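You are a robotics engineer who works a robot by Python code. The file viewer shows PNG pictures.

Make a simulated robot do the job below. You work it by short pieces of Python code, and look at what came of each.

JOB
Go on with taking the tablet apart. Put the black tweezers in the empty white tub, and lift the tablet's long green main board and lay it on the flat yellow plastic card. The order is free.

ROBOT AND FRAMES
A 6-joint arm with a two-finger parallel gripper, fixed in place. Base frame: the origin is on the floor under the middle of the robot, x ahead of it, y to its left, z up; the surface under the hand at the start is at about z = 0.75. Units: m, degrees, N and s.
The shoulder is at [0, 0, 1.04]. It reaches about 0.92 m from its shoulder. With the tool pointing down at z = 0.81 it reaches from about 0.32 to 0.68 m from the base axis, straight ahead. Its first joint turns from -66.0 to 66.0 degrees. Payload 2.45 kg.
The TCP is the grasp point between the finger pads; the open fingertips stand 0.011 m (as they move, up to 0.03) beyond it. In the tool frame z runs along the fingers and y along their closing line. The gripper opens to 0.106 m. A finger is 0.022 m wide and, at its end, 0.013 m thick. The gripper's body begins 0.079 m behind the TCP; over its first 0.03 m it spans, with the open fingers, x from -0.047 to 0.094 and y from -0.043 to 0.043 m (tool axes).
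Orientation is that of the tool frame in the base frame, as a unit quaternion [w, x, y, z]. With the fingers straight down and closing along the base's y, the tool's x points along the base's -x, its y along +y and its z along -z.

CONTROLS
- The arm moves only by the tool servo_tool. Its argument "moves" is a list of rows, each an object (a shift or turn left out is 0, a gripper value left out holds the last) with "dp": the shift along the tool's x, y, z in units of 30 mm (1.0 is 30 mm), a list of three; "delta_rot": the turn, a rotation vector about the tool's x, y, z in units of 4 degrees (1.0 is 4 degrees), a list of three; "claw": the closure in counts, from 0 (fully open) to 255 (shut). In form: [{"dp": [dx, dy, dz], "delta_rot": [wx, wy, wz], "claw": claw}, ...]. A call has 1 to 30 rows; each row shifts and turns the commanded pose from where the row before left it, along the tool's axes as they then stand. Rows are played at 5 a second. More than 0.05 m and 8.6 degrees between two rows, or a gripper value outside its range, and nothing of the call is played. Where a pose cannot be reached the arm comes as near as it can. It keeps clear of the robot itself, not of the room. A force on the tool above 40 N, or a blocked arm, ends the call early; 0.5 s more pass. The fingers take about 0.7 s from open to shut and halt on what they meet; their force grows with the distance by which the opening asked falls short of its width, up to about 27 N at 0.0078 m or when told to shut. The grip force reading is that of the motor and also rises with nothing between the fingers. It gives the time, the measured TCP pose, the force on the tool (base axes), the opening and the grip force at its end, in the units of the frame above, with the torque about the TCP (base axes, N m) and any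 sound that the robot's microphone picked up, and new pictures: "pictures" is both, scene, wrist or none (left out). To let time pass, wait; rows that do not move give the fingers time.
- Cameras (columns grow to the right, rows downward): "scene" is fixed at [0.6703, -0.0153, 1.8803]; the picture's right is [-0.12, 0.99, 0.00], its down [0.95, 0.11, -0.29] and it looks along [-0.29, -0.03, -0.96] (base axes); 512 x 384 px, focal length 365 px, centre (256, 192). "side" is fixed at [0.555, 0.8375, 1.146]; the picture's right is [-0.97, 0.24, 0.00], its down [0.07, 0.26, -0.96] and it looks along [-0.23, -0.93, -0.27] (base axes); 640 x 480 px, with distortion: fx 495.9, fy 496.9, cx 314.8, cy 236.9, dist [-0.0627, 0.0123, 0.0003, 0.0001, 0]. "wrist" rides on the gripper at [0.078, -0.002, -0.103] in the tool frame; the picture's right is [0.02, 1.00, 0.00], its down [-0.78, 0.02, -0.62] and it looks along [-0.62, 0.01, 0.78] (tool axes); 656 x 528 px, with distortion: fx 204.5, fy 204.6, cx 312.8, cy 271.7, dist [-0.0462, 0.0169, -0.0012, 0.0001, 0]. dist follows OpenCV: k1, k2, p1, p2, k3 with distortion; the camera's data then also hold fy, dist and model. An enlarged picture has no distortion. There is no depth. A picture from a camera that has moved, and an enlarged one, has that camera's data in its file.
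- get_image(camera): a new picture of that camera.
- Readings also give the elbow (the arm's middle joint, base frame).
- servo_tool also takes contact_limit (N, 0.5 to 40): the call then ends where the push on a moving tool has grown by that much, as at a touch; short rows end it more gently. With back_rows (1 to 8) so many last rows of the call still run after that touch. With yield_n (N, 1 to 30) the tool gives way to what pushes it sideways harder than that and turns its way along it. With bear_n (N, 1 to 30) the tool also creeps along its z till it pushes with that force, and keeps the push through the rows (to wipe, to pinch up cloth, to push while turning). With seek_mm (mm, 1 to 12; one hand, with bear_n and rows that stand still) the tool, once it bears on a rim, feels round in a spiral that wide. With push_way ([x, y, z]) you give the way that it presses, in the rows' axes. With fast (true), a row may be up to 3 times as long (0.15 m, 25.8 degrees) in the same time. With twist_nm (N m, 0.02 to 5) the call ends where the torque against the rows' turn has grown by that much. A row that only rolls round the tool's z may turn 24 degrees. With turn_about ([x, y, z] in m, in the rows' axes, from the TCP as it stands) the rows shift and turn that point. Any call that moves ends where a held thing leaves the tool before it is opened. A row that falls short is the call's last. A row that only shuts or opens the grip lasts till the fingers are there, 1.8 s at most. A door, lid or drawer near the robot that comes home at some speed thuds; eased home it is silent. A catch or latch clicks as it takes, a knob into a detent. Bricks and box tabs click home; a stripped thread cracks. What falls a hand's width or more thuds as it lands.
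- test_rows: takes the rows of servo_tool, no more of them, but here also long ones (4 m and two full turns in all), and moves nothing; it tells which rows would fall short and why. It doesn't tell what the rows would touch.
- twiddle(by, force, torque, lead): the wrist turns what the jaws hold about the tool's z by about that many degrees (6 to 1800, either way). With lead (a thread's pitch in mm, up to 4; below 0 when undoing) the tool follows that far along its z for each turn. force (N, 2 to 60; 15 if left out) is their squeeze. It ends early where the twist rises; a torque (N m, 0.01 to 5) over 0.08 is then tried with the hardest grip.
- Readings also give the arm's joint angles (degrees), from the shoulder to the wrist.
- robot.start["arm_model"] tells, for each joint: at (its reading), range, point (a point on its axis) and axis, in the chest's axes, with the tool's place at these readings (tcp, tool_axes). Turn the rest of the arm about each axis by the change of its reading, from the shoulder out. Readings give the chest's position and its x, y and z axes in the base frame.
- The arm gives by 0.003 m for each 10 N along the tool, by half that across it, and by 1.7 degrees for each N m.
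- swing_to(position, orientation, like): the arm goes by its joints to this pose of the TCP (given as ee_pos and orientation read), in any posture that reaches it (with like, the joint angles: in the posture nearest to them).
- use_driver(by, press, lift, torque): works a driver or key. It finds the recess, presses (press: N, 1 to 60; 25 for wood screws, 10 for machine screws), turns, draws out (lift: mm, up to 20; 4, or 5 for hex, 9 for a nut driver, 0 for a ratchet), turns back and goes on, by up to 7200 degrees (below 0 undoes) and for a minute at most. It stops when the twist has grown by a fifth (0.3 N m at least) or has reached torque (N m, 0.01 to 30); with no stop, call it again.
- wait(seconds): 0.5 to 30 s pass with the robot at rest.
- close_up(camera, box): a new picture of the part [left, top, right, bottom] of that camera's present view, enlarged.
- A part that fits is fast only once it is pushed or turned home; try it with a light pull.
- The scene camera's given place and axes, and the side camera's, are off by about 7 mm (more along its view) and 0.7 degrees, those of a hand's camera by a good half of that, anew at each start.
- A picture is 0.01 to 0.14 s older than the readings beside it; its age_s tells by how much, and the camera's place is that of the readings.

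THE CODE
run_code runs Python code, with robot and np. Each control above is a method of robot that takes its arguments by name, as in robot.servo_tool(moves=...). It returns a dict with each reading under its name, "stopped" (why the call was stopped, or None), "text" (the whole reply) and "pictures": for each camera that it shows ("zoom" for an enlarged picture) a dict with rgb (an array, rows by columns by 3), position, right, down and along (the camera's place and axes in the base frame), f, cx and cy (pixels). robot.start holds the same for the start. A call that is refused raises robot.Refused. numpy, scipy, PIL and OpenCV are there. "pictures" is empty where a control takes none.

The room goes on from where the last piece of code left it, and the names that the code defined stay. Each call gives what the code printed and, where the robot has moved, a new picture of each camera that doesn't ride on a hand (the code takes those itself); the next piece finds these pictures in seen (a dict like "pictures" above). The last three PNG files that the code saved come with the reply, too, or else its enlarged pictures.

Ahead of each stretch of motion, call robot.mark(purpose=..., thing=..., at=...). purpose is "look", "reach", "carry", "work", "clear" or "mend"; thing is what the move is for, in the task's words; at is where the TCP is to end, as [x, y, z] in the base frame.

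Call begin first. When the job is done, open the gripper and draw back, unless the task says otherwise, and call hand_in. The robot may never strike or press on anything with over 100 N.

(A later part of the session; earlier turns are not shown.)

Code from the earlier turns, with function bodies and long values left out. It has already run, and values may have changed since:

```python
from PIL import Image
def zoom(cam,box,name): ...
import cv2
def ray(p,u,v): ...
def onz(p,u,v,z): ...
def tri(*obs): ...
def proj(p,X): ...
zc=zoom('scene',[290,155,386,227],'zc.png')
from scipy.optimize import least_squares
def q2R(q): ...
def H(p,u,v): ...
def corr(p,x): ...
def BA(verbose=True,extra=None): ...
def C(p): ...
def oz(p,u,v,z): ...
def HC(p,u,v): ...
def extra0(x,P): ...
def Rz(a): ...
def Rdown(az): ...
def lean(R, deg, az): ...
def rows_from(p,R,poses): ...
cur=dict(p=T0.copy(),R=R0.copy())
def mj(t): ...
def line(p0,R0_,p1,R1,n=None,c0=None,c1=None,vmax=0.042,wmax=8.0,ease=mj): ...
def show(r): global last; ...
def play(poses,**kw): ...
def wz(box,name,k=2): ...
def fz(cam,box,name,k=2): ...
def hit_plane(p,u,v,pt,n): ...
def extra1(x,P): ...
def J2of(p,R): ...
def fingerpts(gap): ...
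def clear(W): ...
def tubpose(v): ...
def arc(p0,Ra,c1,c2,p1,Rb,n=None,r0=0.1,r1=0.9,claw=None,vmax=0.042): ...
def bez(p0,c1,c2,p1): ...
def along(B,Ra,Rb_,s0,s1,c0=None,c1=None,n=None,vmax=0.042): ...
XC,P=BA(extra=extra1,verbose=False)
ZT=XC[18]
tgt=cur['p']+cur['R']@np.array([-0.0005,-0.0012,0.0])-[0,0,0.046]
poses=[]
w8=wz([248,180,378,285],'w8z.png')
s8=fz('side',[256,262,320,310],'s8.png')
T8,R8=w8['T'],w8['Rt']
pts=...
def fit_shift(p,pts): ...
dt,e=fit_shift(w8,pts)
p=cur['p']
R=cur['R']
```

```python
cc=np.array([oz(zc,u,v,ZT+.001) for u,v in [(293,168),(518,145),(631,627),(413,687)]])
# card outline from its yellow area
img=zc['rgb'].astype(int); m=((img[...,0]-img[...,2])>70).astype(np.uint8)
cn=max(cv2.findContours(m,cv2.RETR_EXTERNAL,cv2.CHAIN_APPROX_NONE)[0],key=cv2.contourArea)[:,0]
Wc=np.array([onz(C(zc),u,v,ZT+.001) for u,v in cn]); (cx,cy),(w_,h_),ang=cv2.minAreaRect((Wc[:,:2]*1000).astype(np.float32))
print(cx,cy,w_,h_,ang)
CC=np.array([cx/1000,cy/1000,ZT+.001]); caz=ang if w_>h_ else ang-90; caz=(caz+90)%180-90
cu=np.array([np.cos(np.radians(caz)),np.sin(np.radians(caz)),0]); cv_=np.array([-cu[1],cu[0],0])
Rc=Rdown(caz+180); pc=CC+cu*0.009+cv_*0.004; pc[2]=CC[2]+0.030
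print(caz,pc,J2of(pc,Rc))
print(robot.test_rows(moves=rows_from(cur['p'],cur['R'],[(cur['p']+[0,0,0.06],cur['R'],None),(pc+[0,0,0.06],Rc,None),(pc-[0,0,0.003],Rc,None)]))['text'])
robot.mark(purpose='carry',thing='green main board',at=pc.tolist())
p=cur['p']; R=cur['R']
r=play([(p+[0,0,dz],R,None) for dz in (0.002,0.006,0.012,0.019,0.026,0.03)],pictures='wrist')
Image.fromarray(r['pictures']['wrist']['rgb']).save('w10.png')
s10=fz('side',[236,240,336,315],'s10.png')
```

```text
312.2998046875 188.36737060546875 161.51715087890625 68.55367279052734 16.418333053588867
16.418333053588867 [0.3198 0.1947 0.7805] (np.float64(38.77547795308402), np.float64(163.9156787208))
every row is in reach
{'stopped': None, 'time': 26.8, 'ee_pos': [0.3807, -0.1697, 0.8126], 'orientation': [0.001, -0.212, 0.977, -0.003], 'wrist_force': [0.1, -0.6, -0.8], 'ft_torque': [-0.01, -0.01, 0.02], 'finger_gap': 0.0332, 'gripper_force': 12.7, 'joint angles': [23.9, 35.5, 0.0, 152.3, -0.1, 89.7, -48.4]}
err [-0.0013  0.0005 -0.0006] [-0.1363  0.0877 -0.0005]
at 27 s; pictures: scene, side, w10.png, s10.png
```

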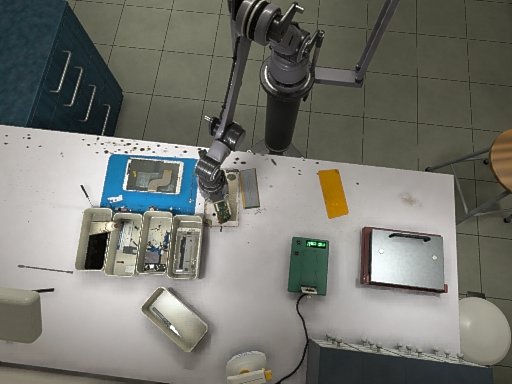

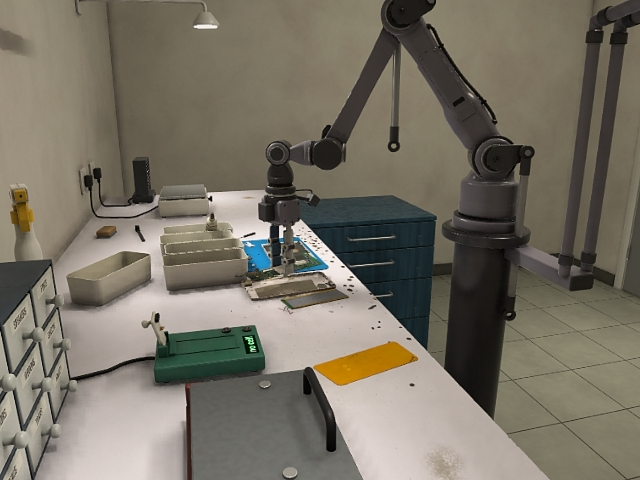

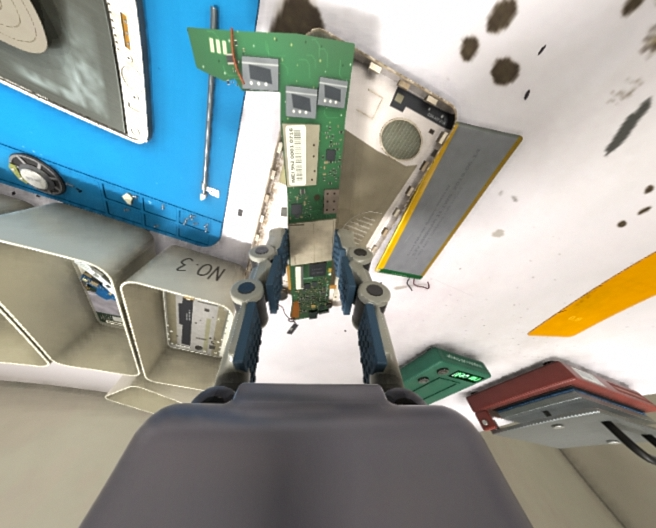

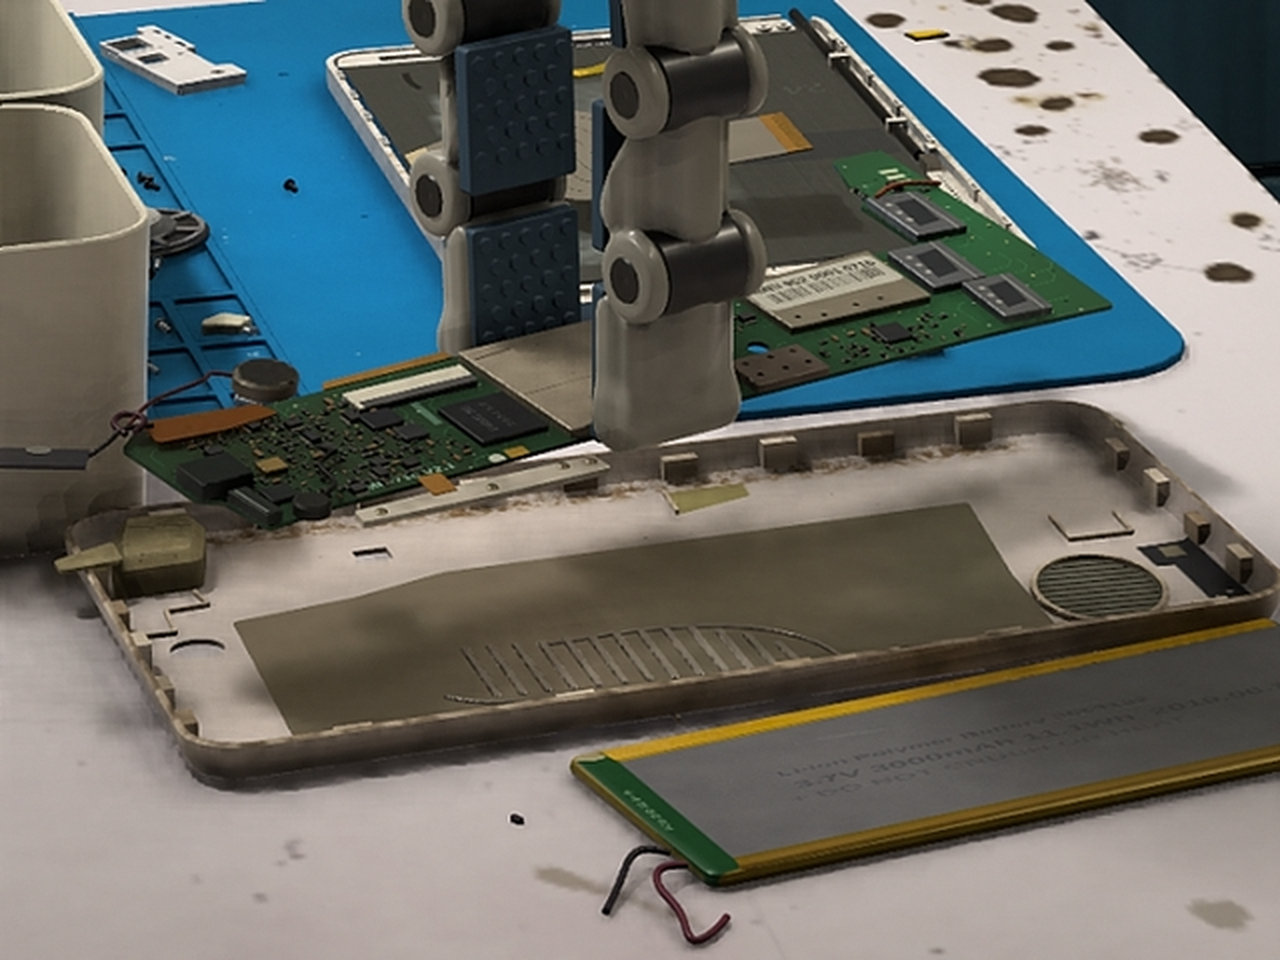

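```python
print('green box corners',onz(C(dict(robot.start['pictures']['scene'],cam='scene')),292,237,0.785),onz(C(dict(robot.start['pictures']['scene'],cam='scene')),328,238,0.785))
hc=pc+[0,0,0.016]
p=cur['p']
B=bez(p,p+[0,0.03,0.075],hc+[0.0,-0.01,0.10],hc)
poses=along(B,cur['R'],Rc,0.02,0.03,n=18)
for q,Q,_ in poses: print(q,np.round(J2of(q,Q),1))
t=robot.test_rows(moves=rows_from(cur['p'],cur['R'],poses))['text']; print(t); assert 'every row' in t
robot.mark(purpose='carry',thing='green main board',at=pc.tolist())
r=play(poses,pictures='wrist')
Image.fromarray(r['pictures']['wrist']['rgb']).save('w11.png')
s11=fz('side',[295,305,445,417],'s11.png')
w11=wz([150,10,480,350],'w11z.png')
```

```text
green box corners [0.4746 0.0679 0.785 ] [0.4651 0.1742 0.785 ]
[ 0.3807 -0.1681  0.8159] [ 35.  151.7]
[ 0.3802 -0.1621  0.8245] [ 33.2 150.5]
[ 0.3786 -0.1496  0.8351] [ 30.6 149.2]
[ 0.3759 -0.1309  0.8454] [ 27.8 148.1]
[ 0.3721 -0.1069  0.8542] [ 25.  147.4]
[ 0.3674 -0.0789  0.8613] [ 22.3 146.9]
[ 0.3621 -0.0479  0.8663] [ 20.1 146.7]
[ 0.3564 -0.015   0.8693] [ 18.4 146.7]
[0.3505 0.0188 0.8702] [ 17.6 146.9]
[0.3445 0.0526 0.8688] [ 17.5 147.4]
[0.3386 0.0854 0.8649] [ 18.4 148.3]
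[0.3332 0.1161 0.8586] [ 20.2 149.6]
[0.3283 0.1435 0.8495] [ 22.7 151.2]
[0.3244 0.1661 0.8378] [ 25.8 153.3]
[0.3216 0.1823 0.824 ] [ 29.2 155.7]
[0.3202 0.1912 0.8102] [ 32.3 158.2]
[0.3198 0.1942 0.8002] [ 34.5 160.1]
[0.3198 0.1947 0.7965] [ 35.3 160.8]
every row is in reach
{'stopped': None, 'time': 30.9, 'ee_pos': [0.3207, 0.1975, 0.797], 'orientation': [0.0, -0.145, 0.989, 0.0], 'wrist_force': [-0.4, -0.3, 0.0], 'ft_torque': [0.0, 0.02, -0.02], 'finger_gap': 0.0332, 'gripper_force': 13.4, 'joint angles': [-31.5, 35.3, 0.0, 160.6, 0.0, 90.0, 14.8]}
err [0.0009 0.0028 0.0005] [-0.      0.      0.2634]
at 31 s; pictures: scene, side, w11.png, s11.png, w11z.png
```

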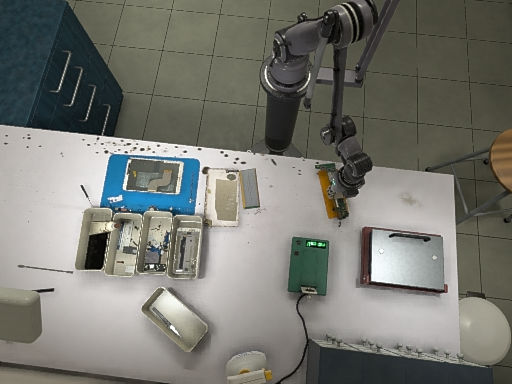

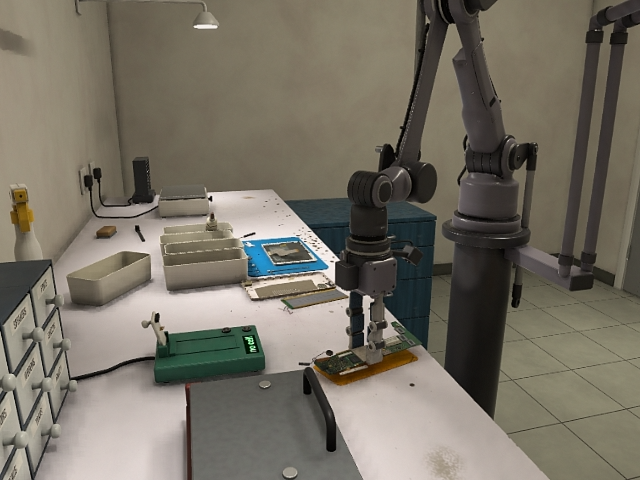

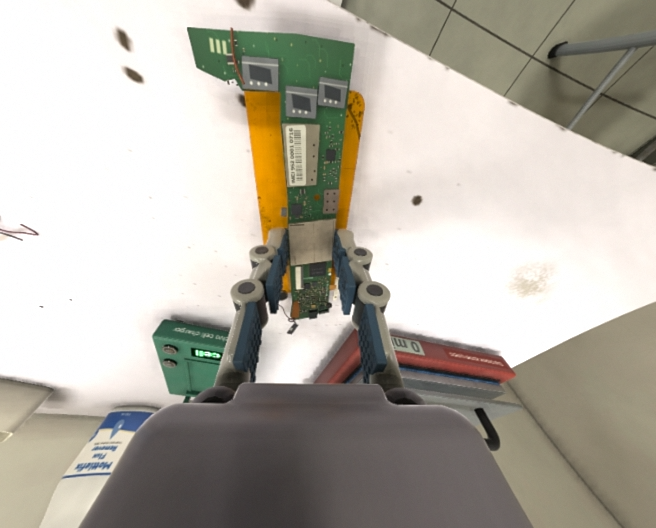

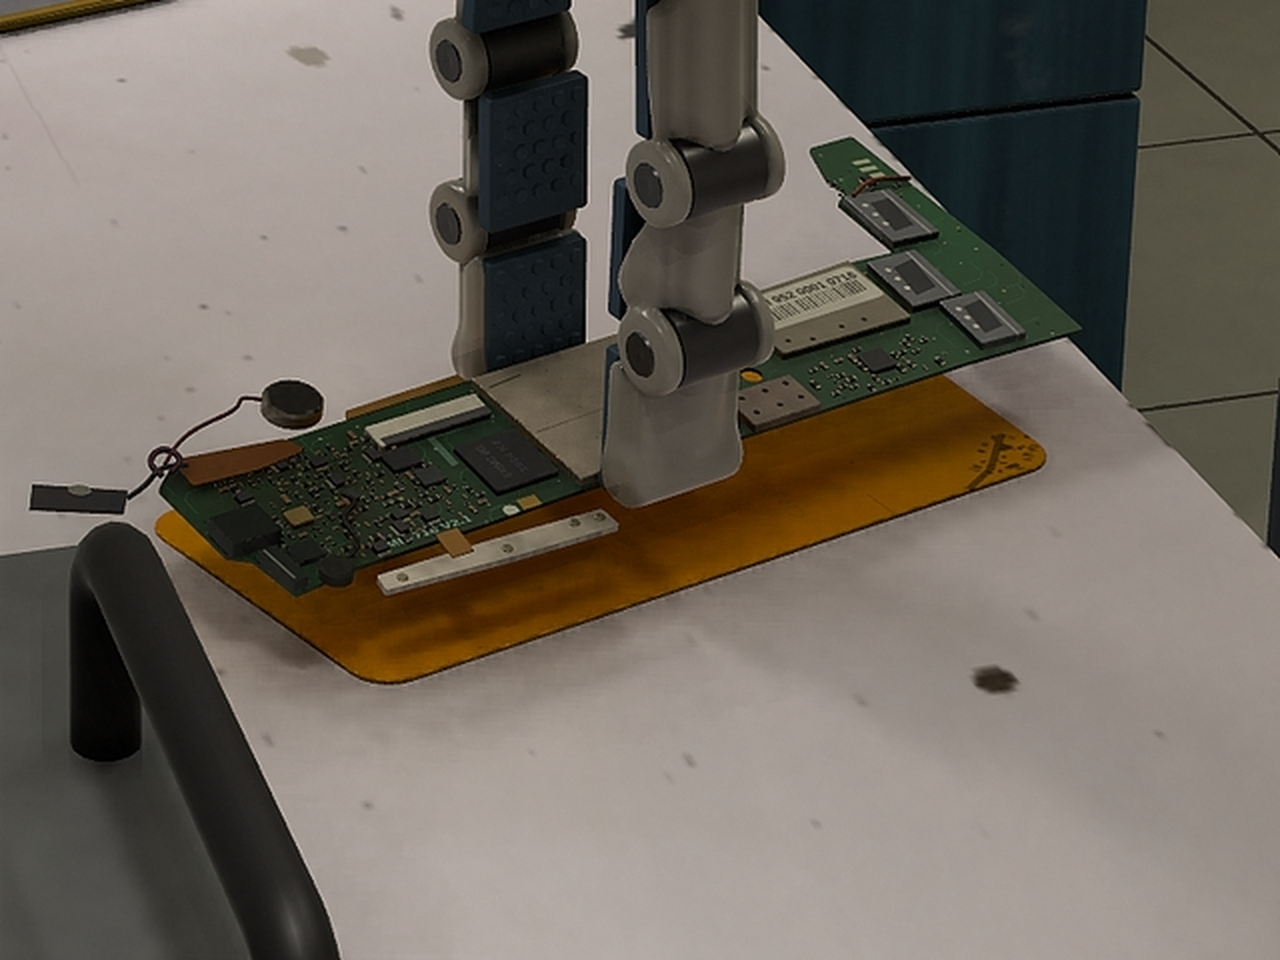

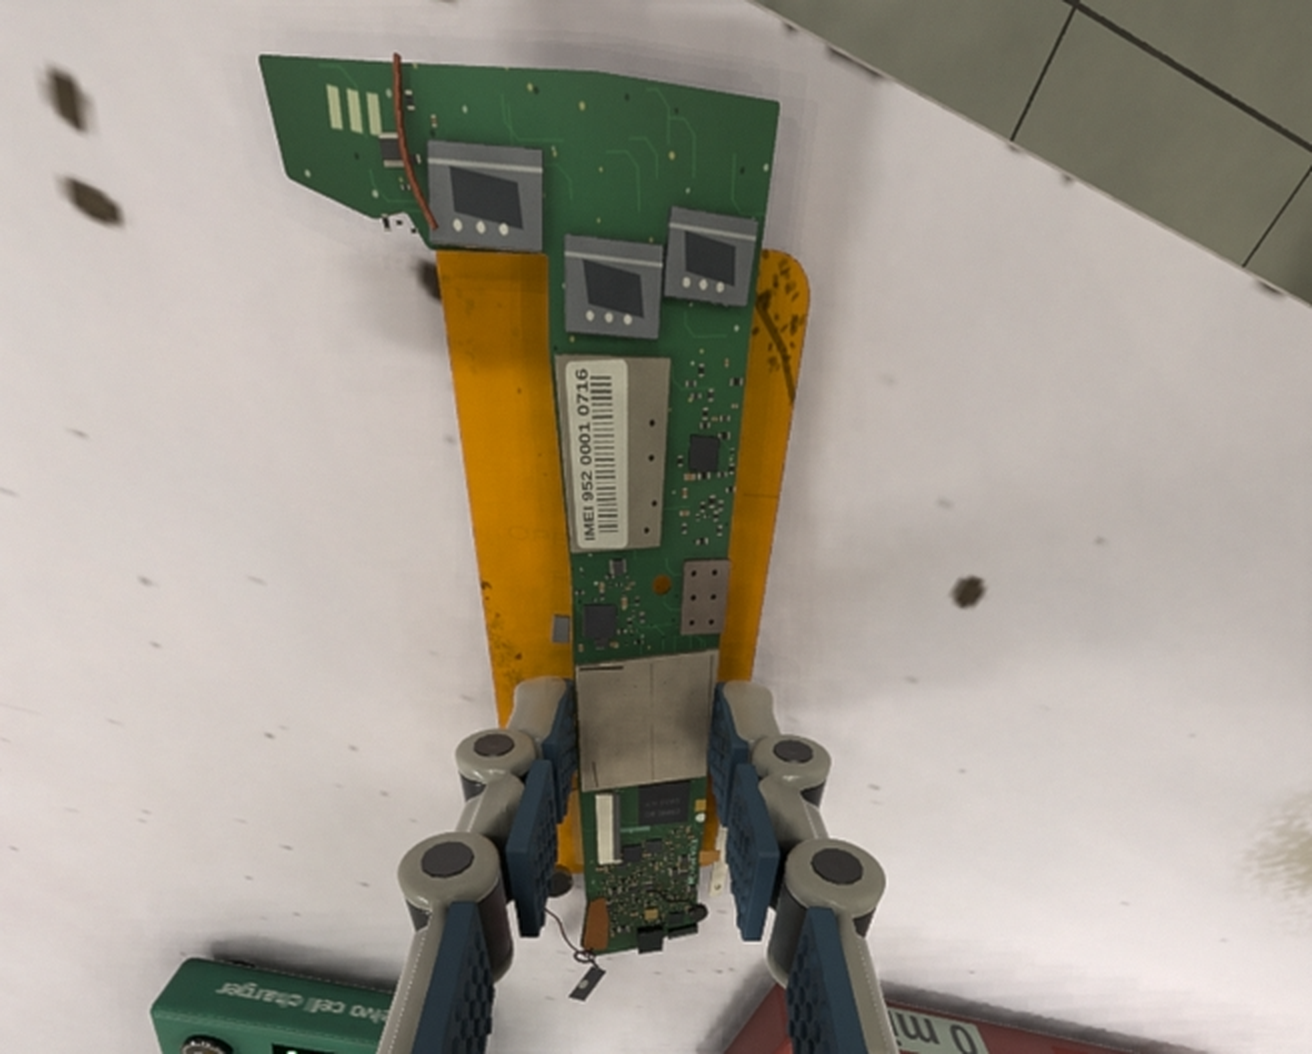

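```python
p=cur['p']; R=cur['R']
poses=[(p-cv_*0.004*s-[0,0,dz],R,None) for dz,s in [(0.003,.3),(0.007,.7),(0.011,1),(0.0135,1),(0.015,1),(0.0163,1),(0.0175,1),(0.0185,1),(0.0195,1)]]
robot.mark(purpose='carry',thing='green main board',at=poses[-1][0].tolist())
r=play(poses,contact_limit=2)
s12=fz('side',[295,305,445,417],'s12.png')
w12=wz([150,10,480,350],'w12z.png')
```

```text
{'stopped': "stopped in row 8: the force on the tool changed by as much as was asked; the commanded pose now lies on the row's line, as far along as the tool got", 'time': 33.0, 'ee_pos': [0.3203, 0.1898, 0.7811], 'orientation': [0.001, -0.147, 0.989, 0.001], 'wrist_force': [0.2, 0.1, 0.5], 'ft_torque': [-0.01, -0.01, -0.02], 'finger_gap': 0.0332, 'gripper_force': 13.2, 'joint angles': [-30.8, 38.4, 0.0, 163.9, 0.0, 90.0, 14.0]}
["stopped in row 8: the force on the tool changed by as much as was asked; the commanded pose now lies on the row's line, as far along as the tool got"]
err [-0.0015 -0.0039  0.0036] [ 0.13   -0.0968  0.2268]
at 33 s; pictures: scene, side, s12.png, w12z.png
```

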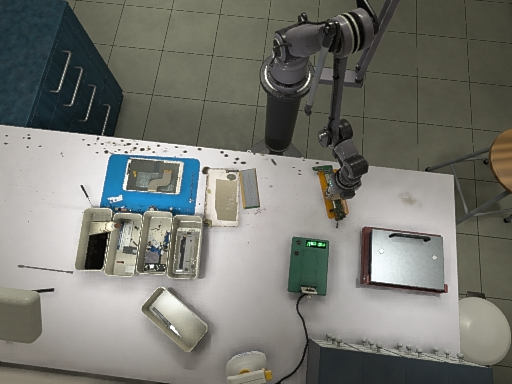

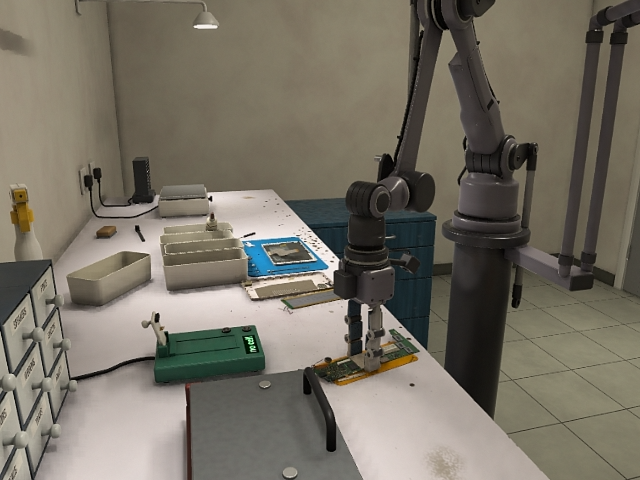

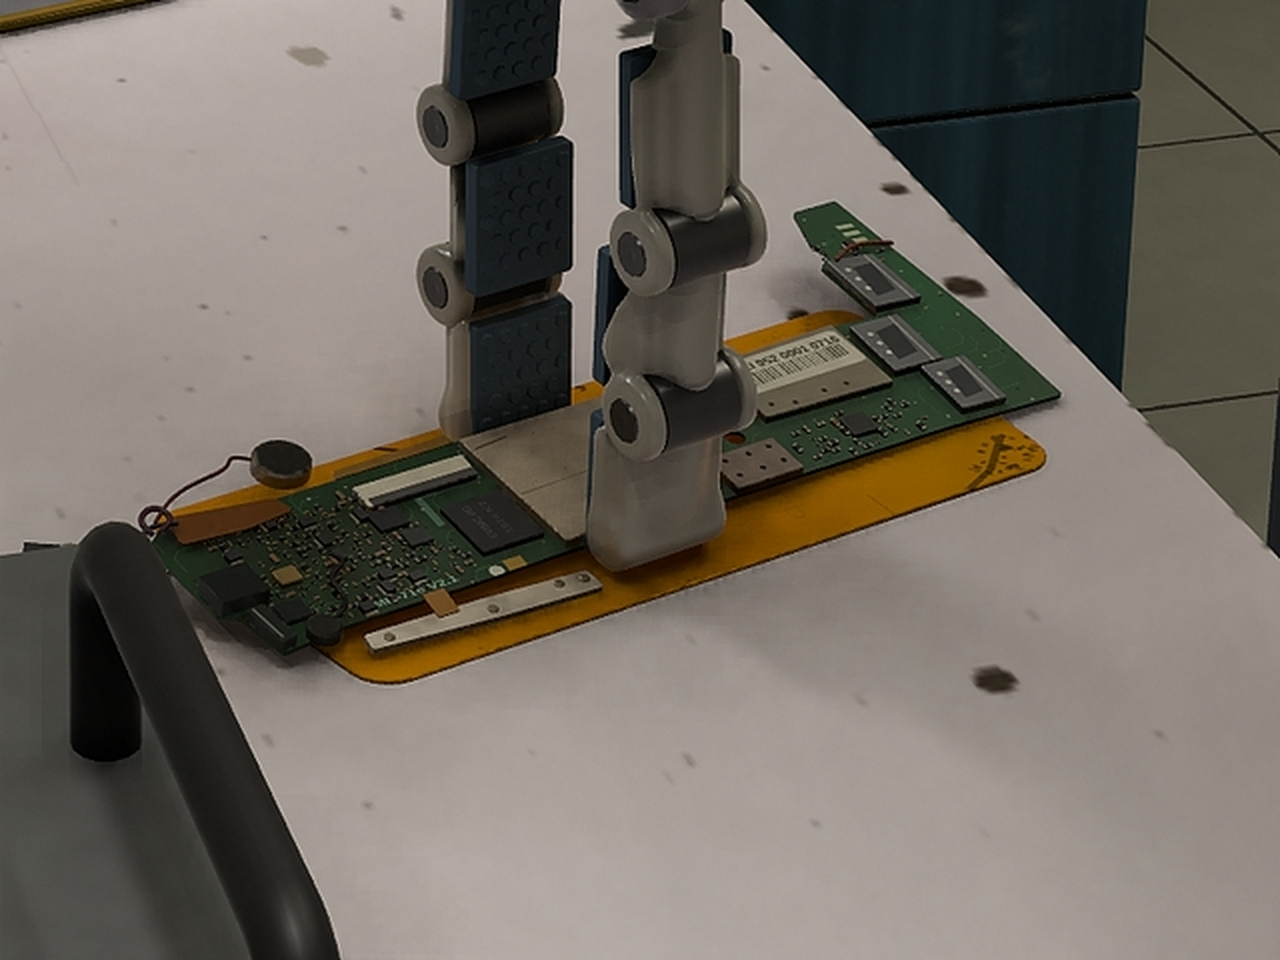

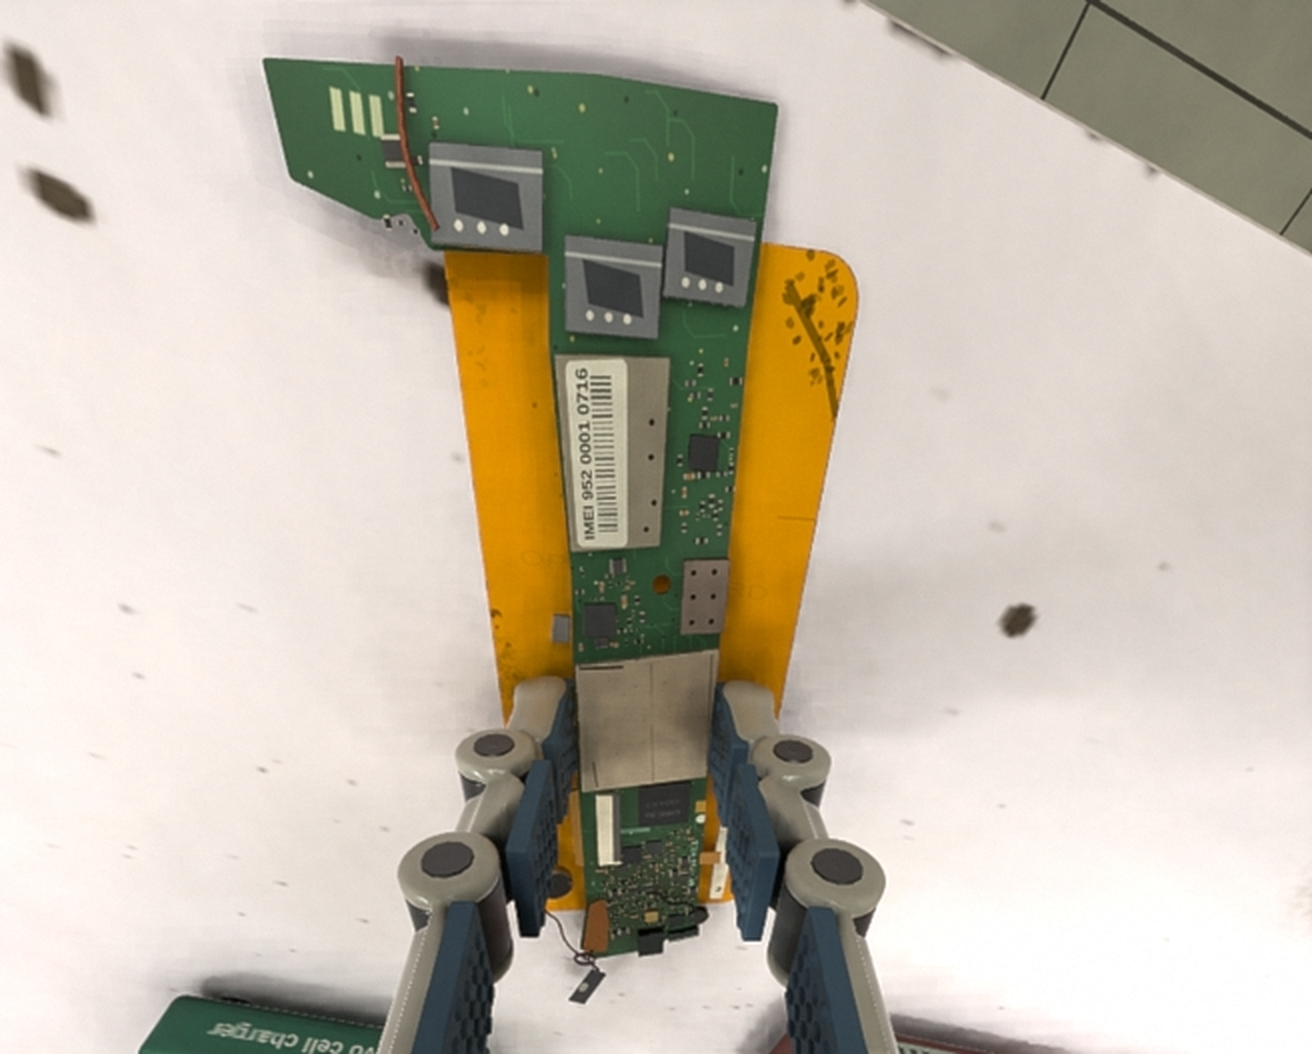

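```python
p=cur['p']; R=cur['R']; up=p+[0,0,0.15]
robot.mark(purpose='clear',thing='green main board',at=up.tolist())
poses=[(p,R,165),(p,R,142)]+[(q,Q,142*(1-np.clip((q[2]-p[2]-0.015)/0.09,0,1))) for q,Q,_ in line(p,R,up,R,n=8)]
r=play(poses,pictures='wrist')
f1=fz('side',[295,305,445,417],'f1.png')
f2=wz([230,90,400,260],'f2.png')
f3=fz('scene',[60,140,280,360],'f3.png')
```

```text
{'stopped': None, 'time': 35.9, 'ee_pos': [0.3215, 0.1903, 0.9317], 'orientation': [-0.003, -0.146, 0.989, 0.001], 'wrist_force': [-1.2, 0.5, -1.0], 'ft_torque': [-0.01, 0.0, -0.03], 'finger_gap': 0.1058, 'gripper_force': 0.2, 'joint angles': [-30.6, 10.6, 0.0, 131.0, 0.0, 90.3, 13.8]}
err [0.0012 0.0005 0.0006] [-0.0673  0.4536 -0.1129]
at 36 s; pictures: scene, side, f1.png, f2.png, f3.png
```

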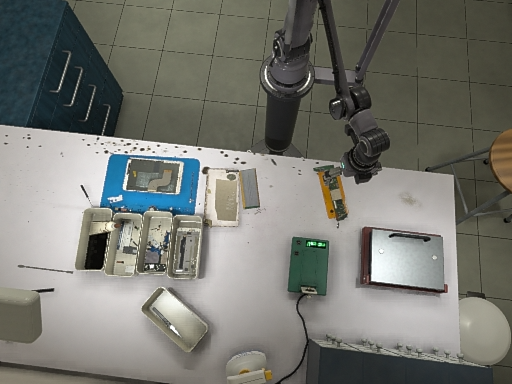

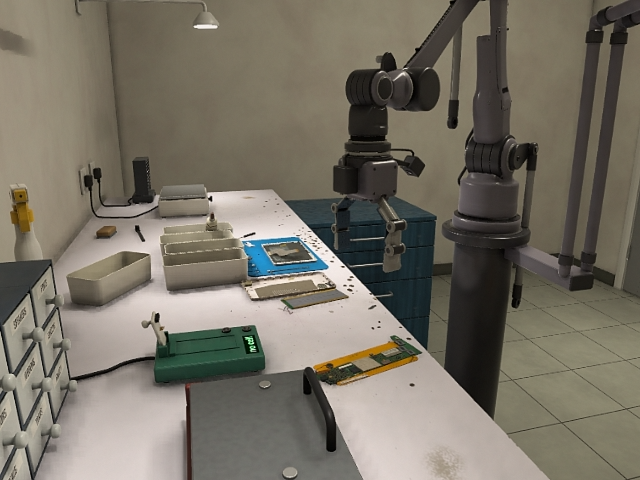

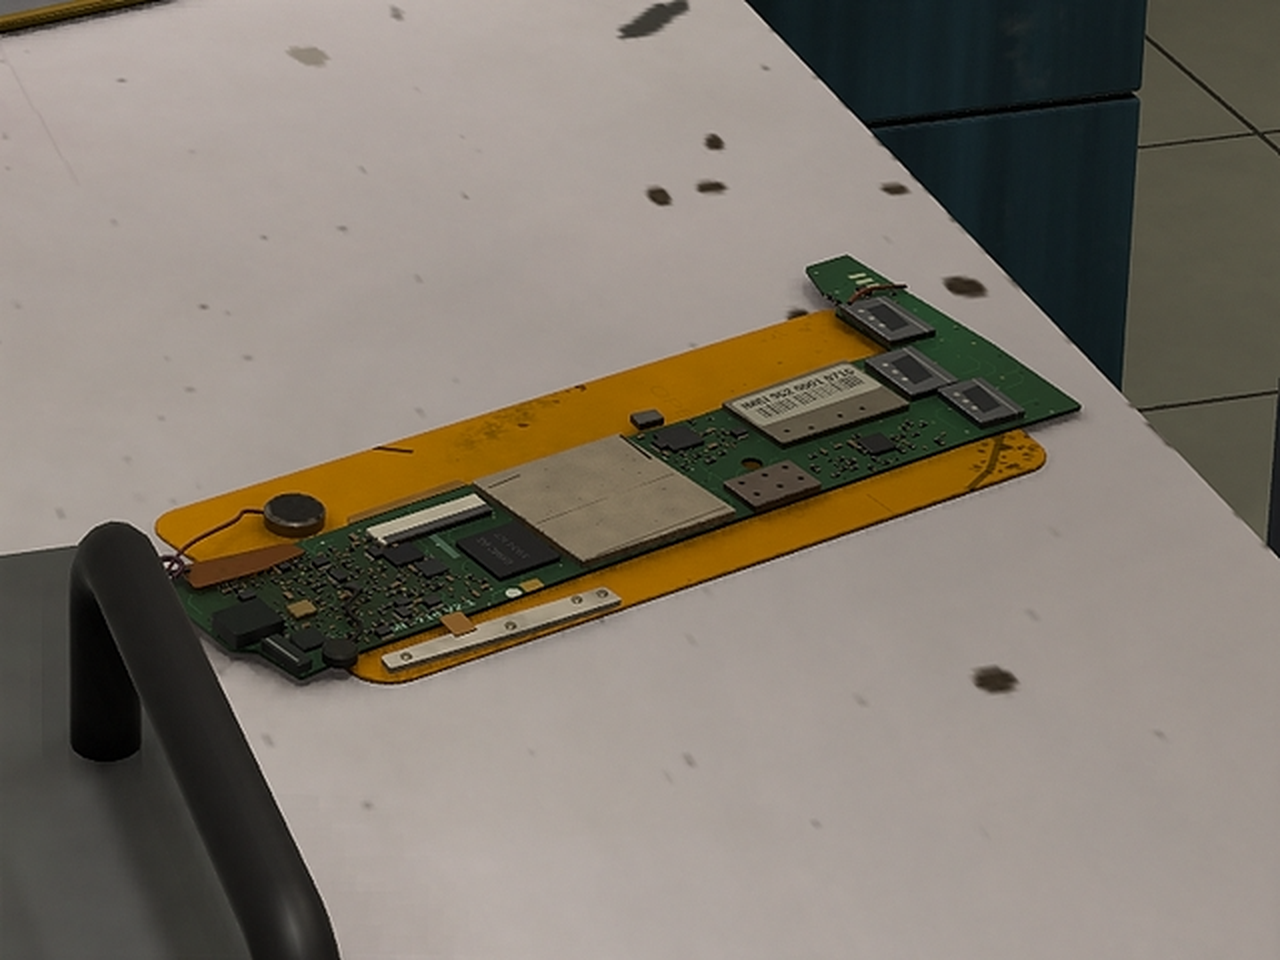

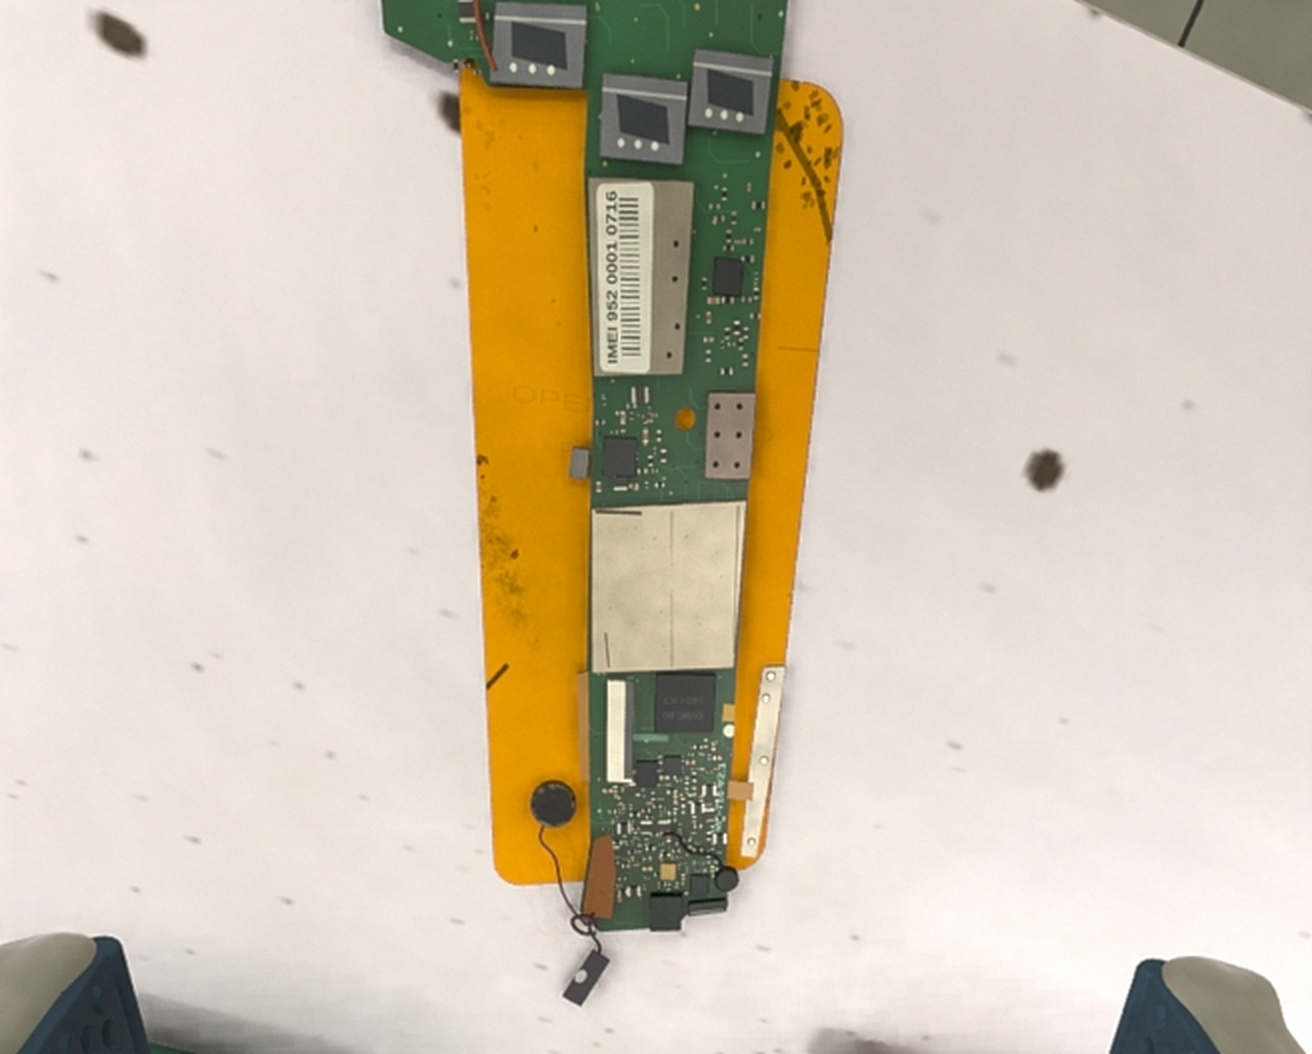

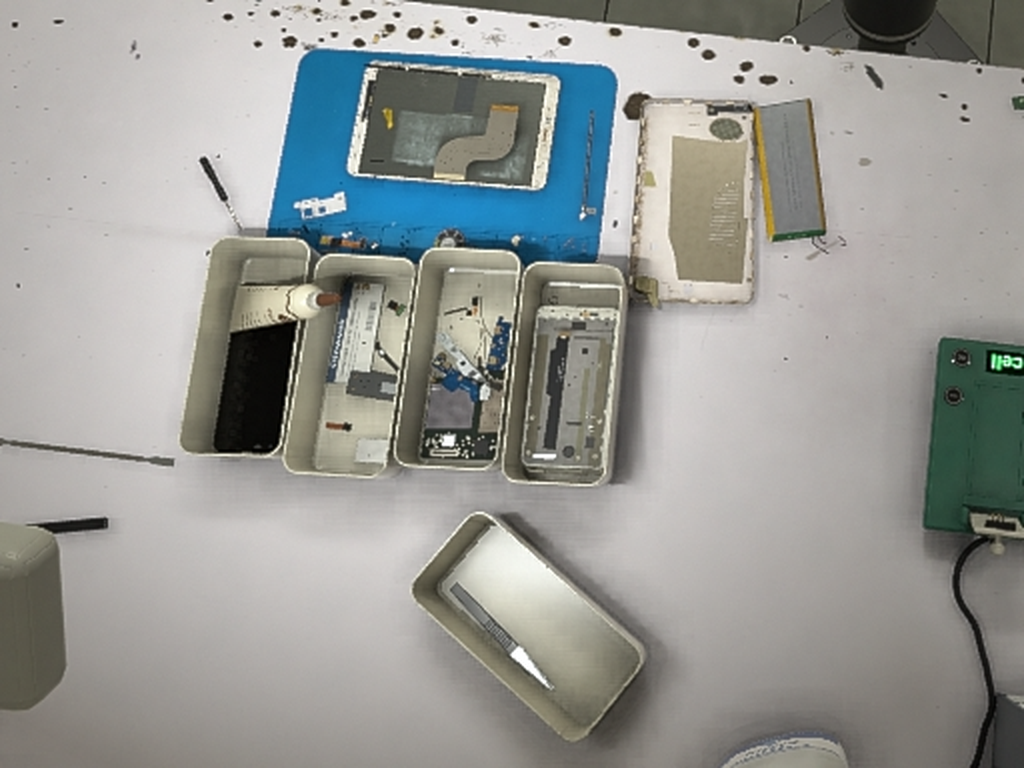

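Request:
hand_in()

```text
Handed in.
```

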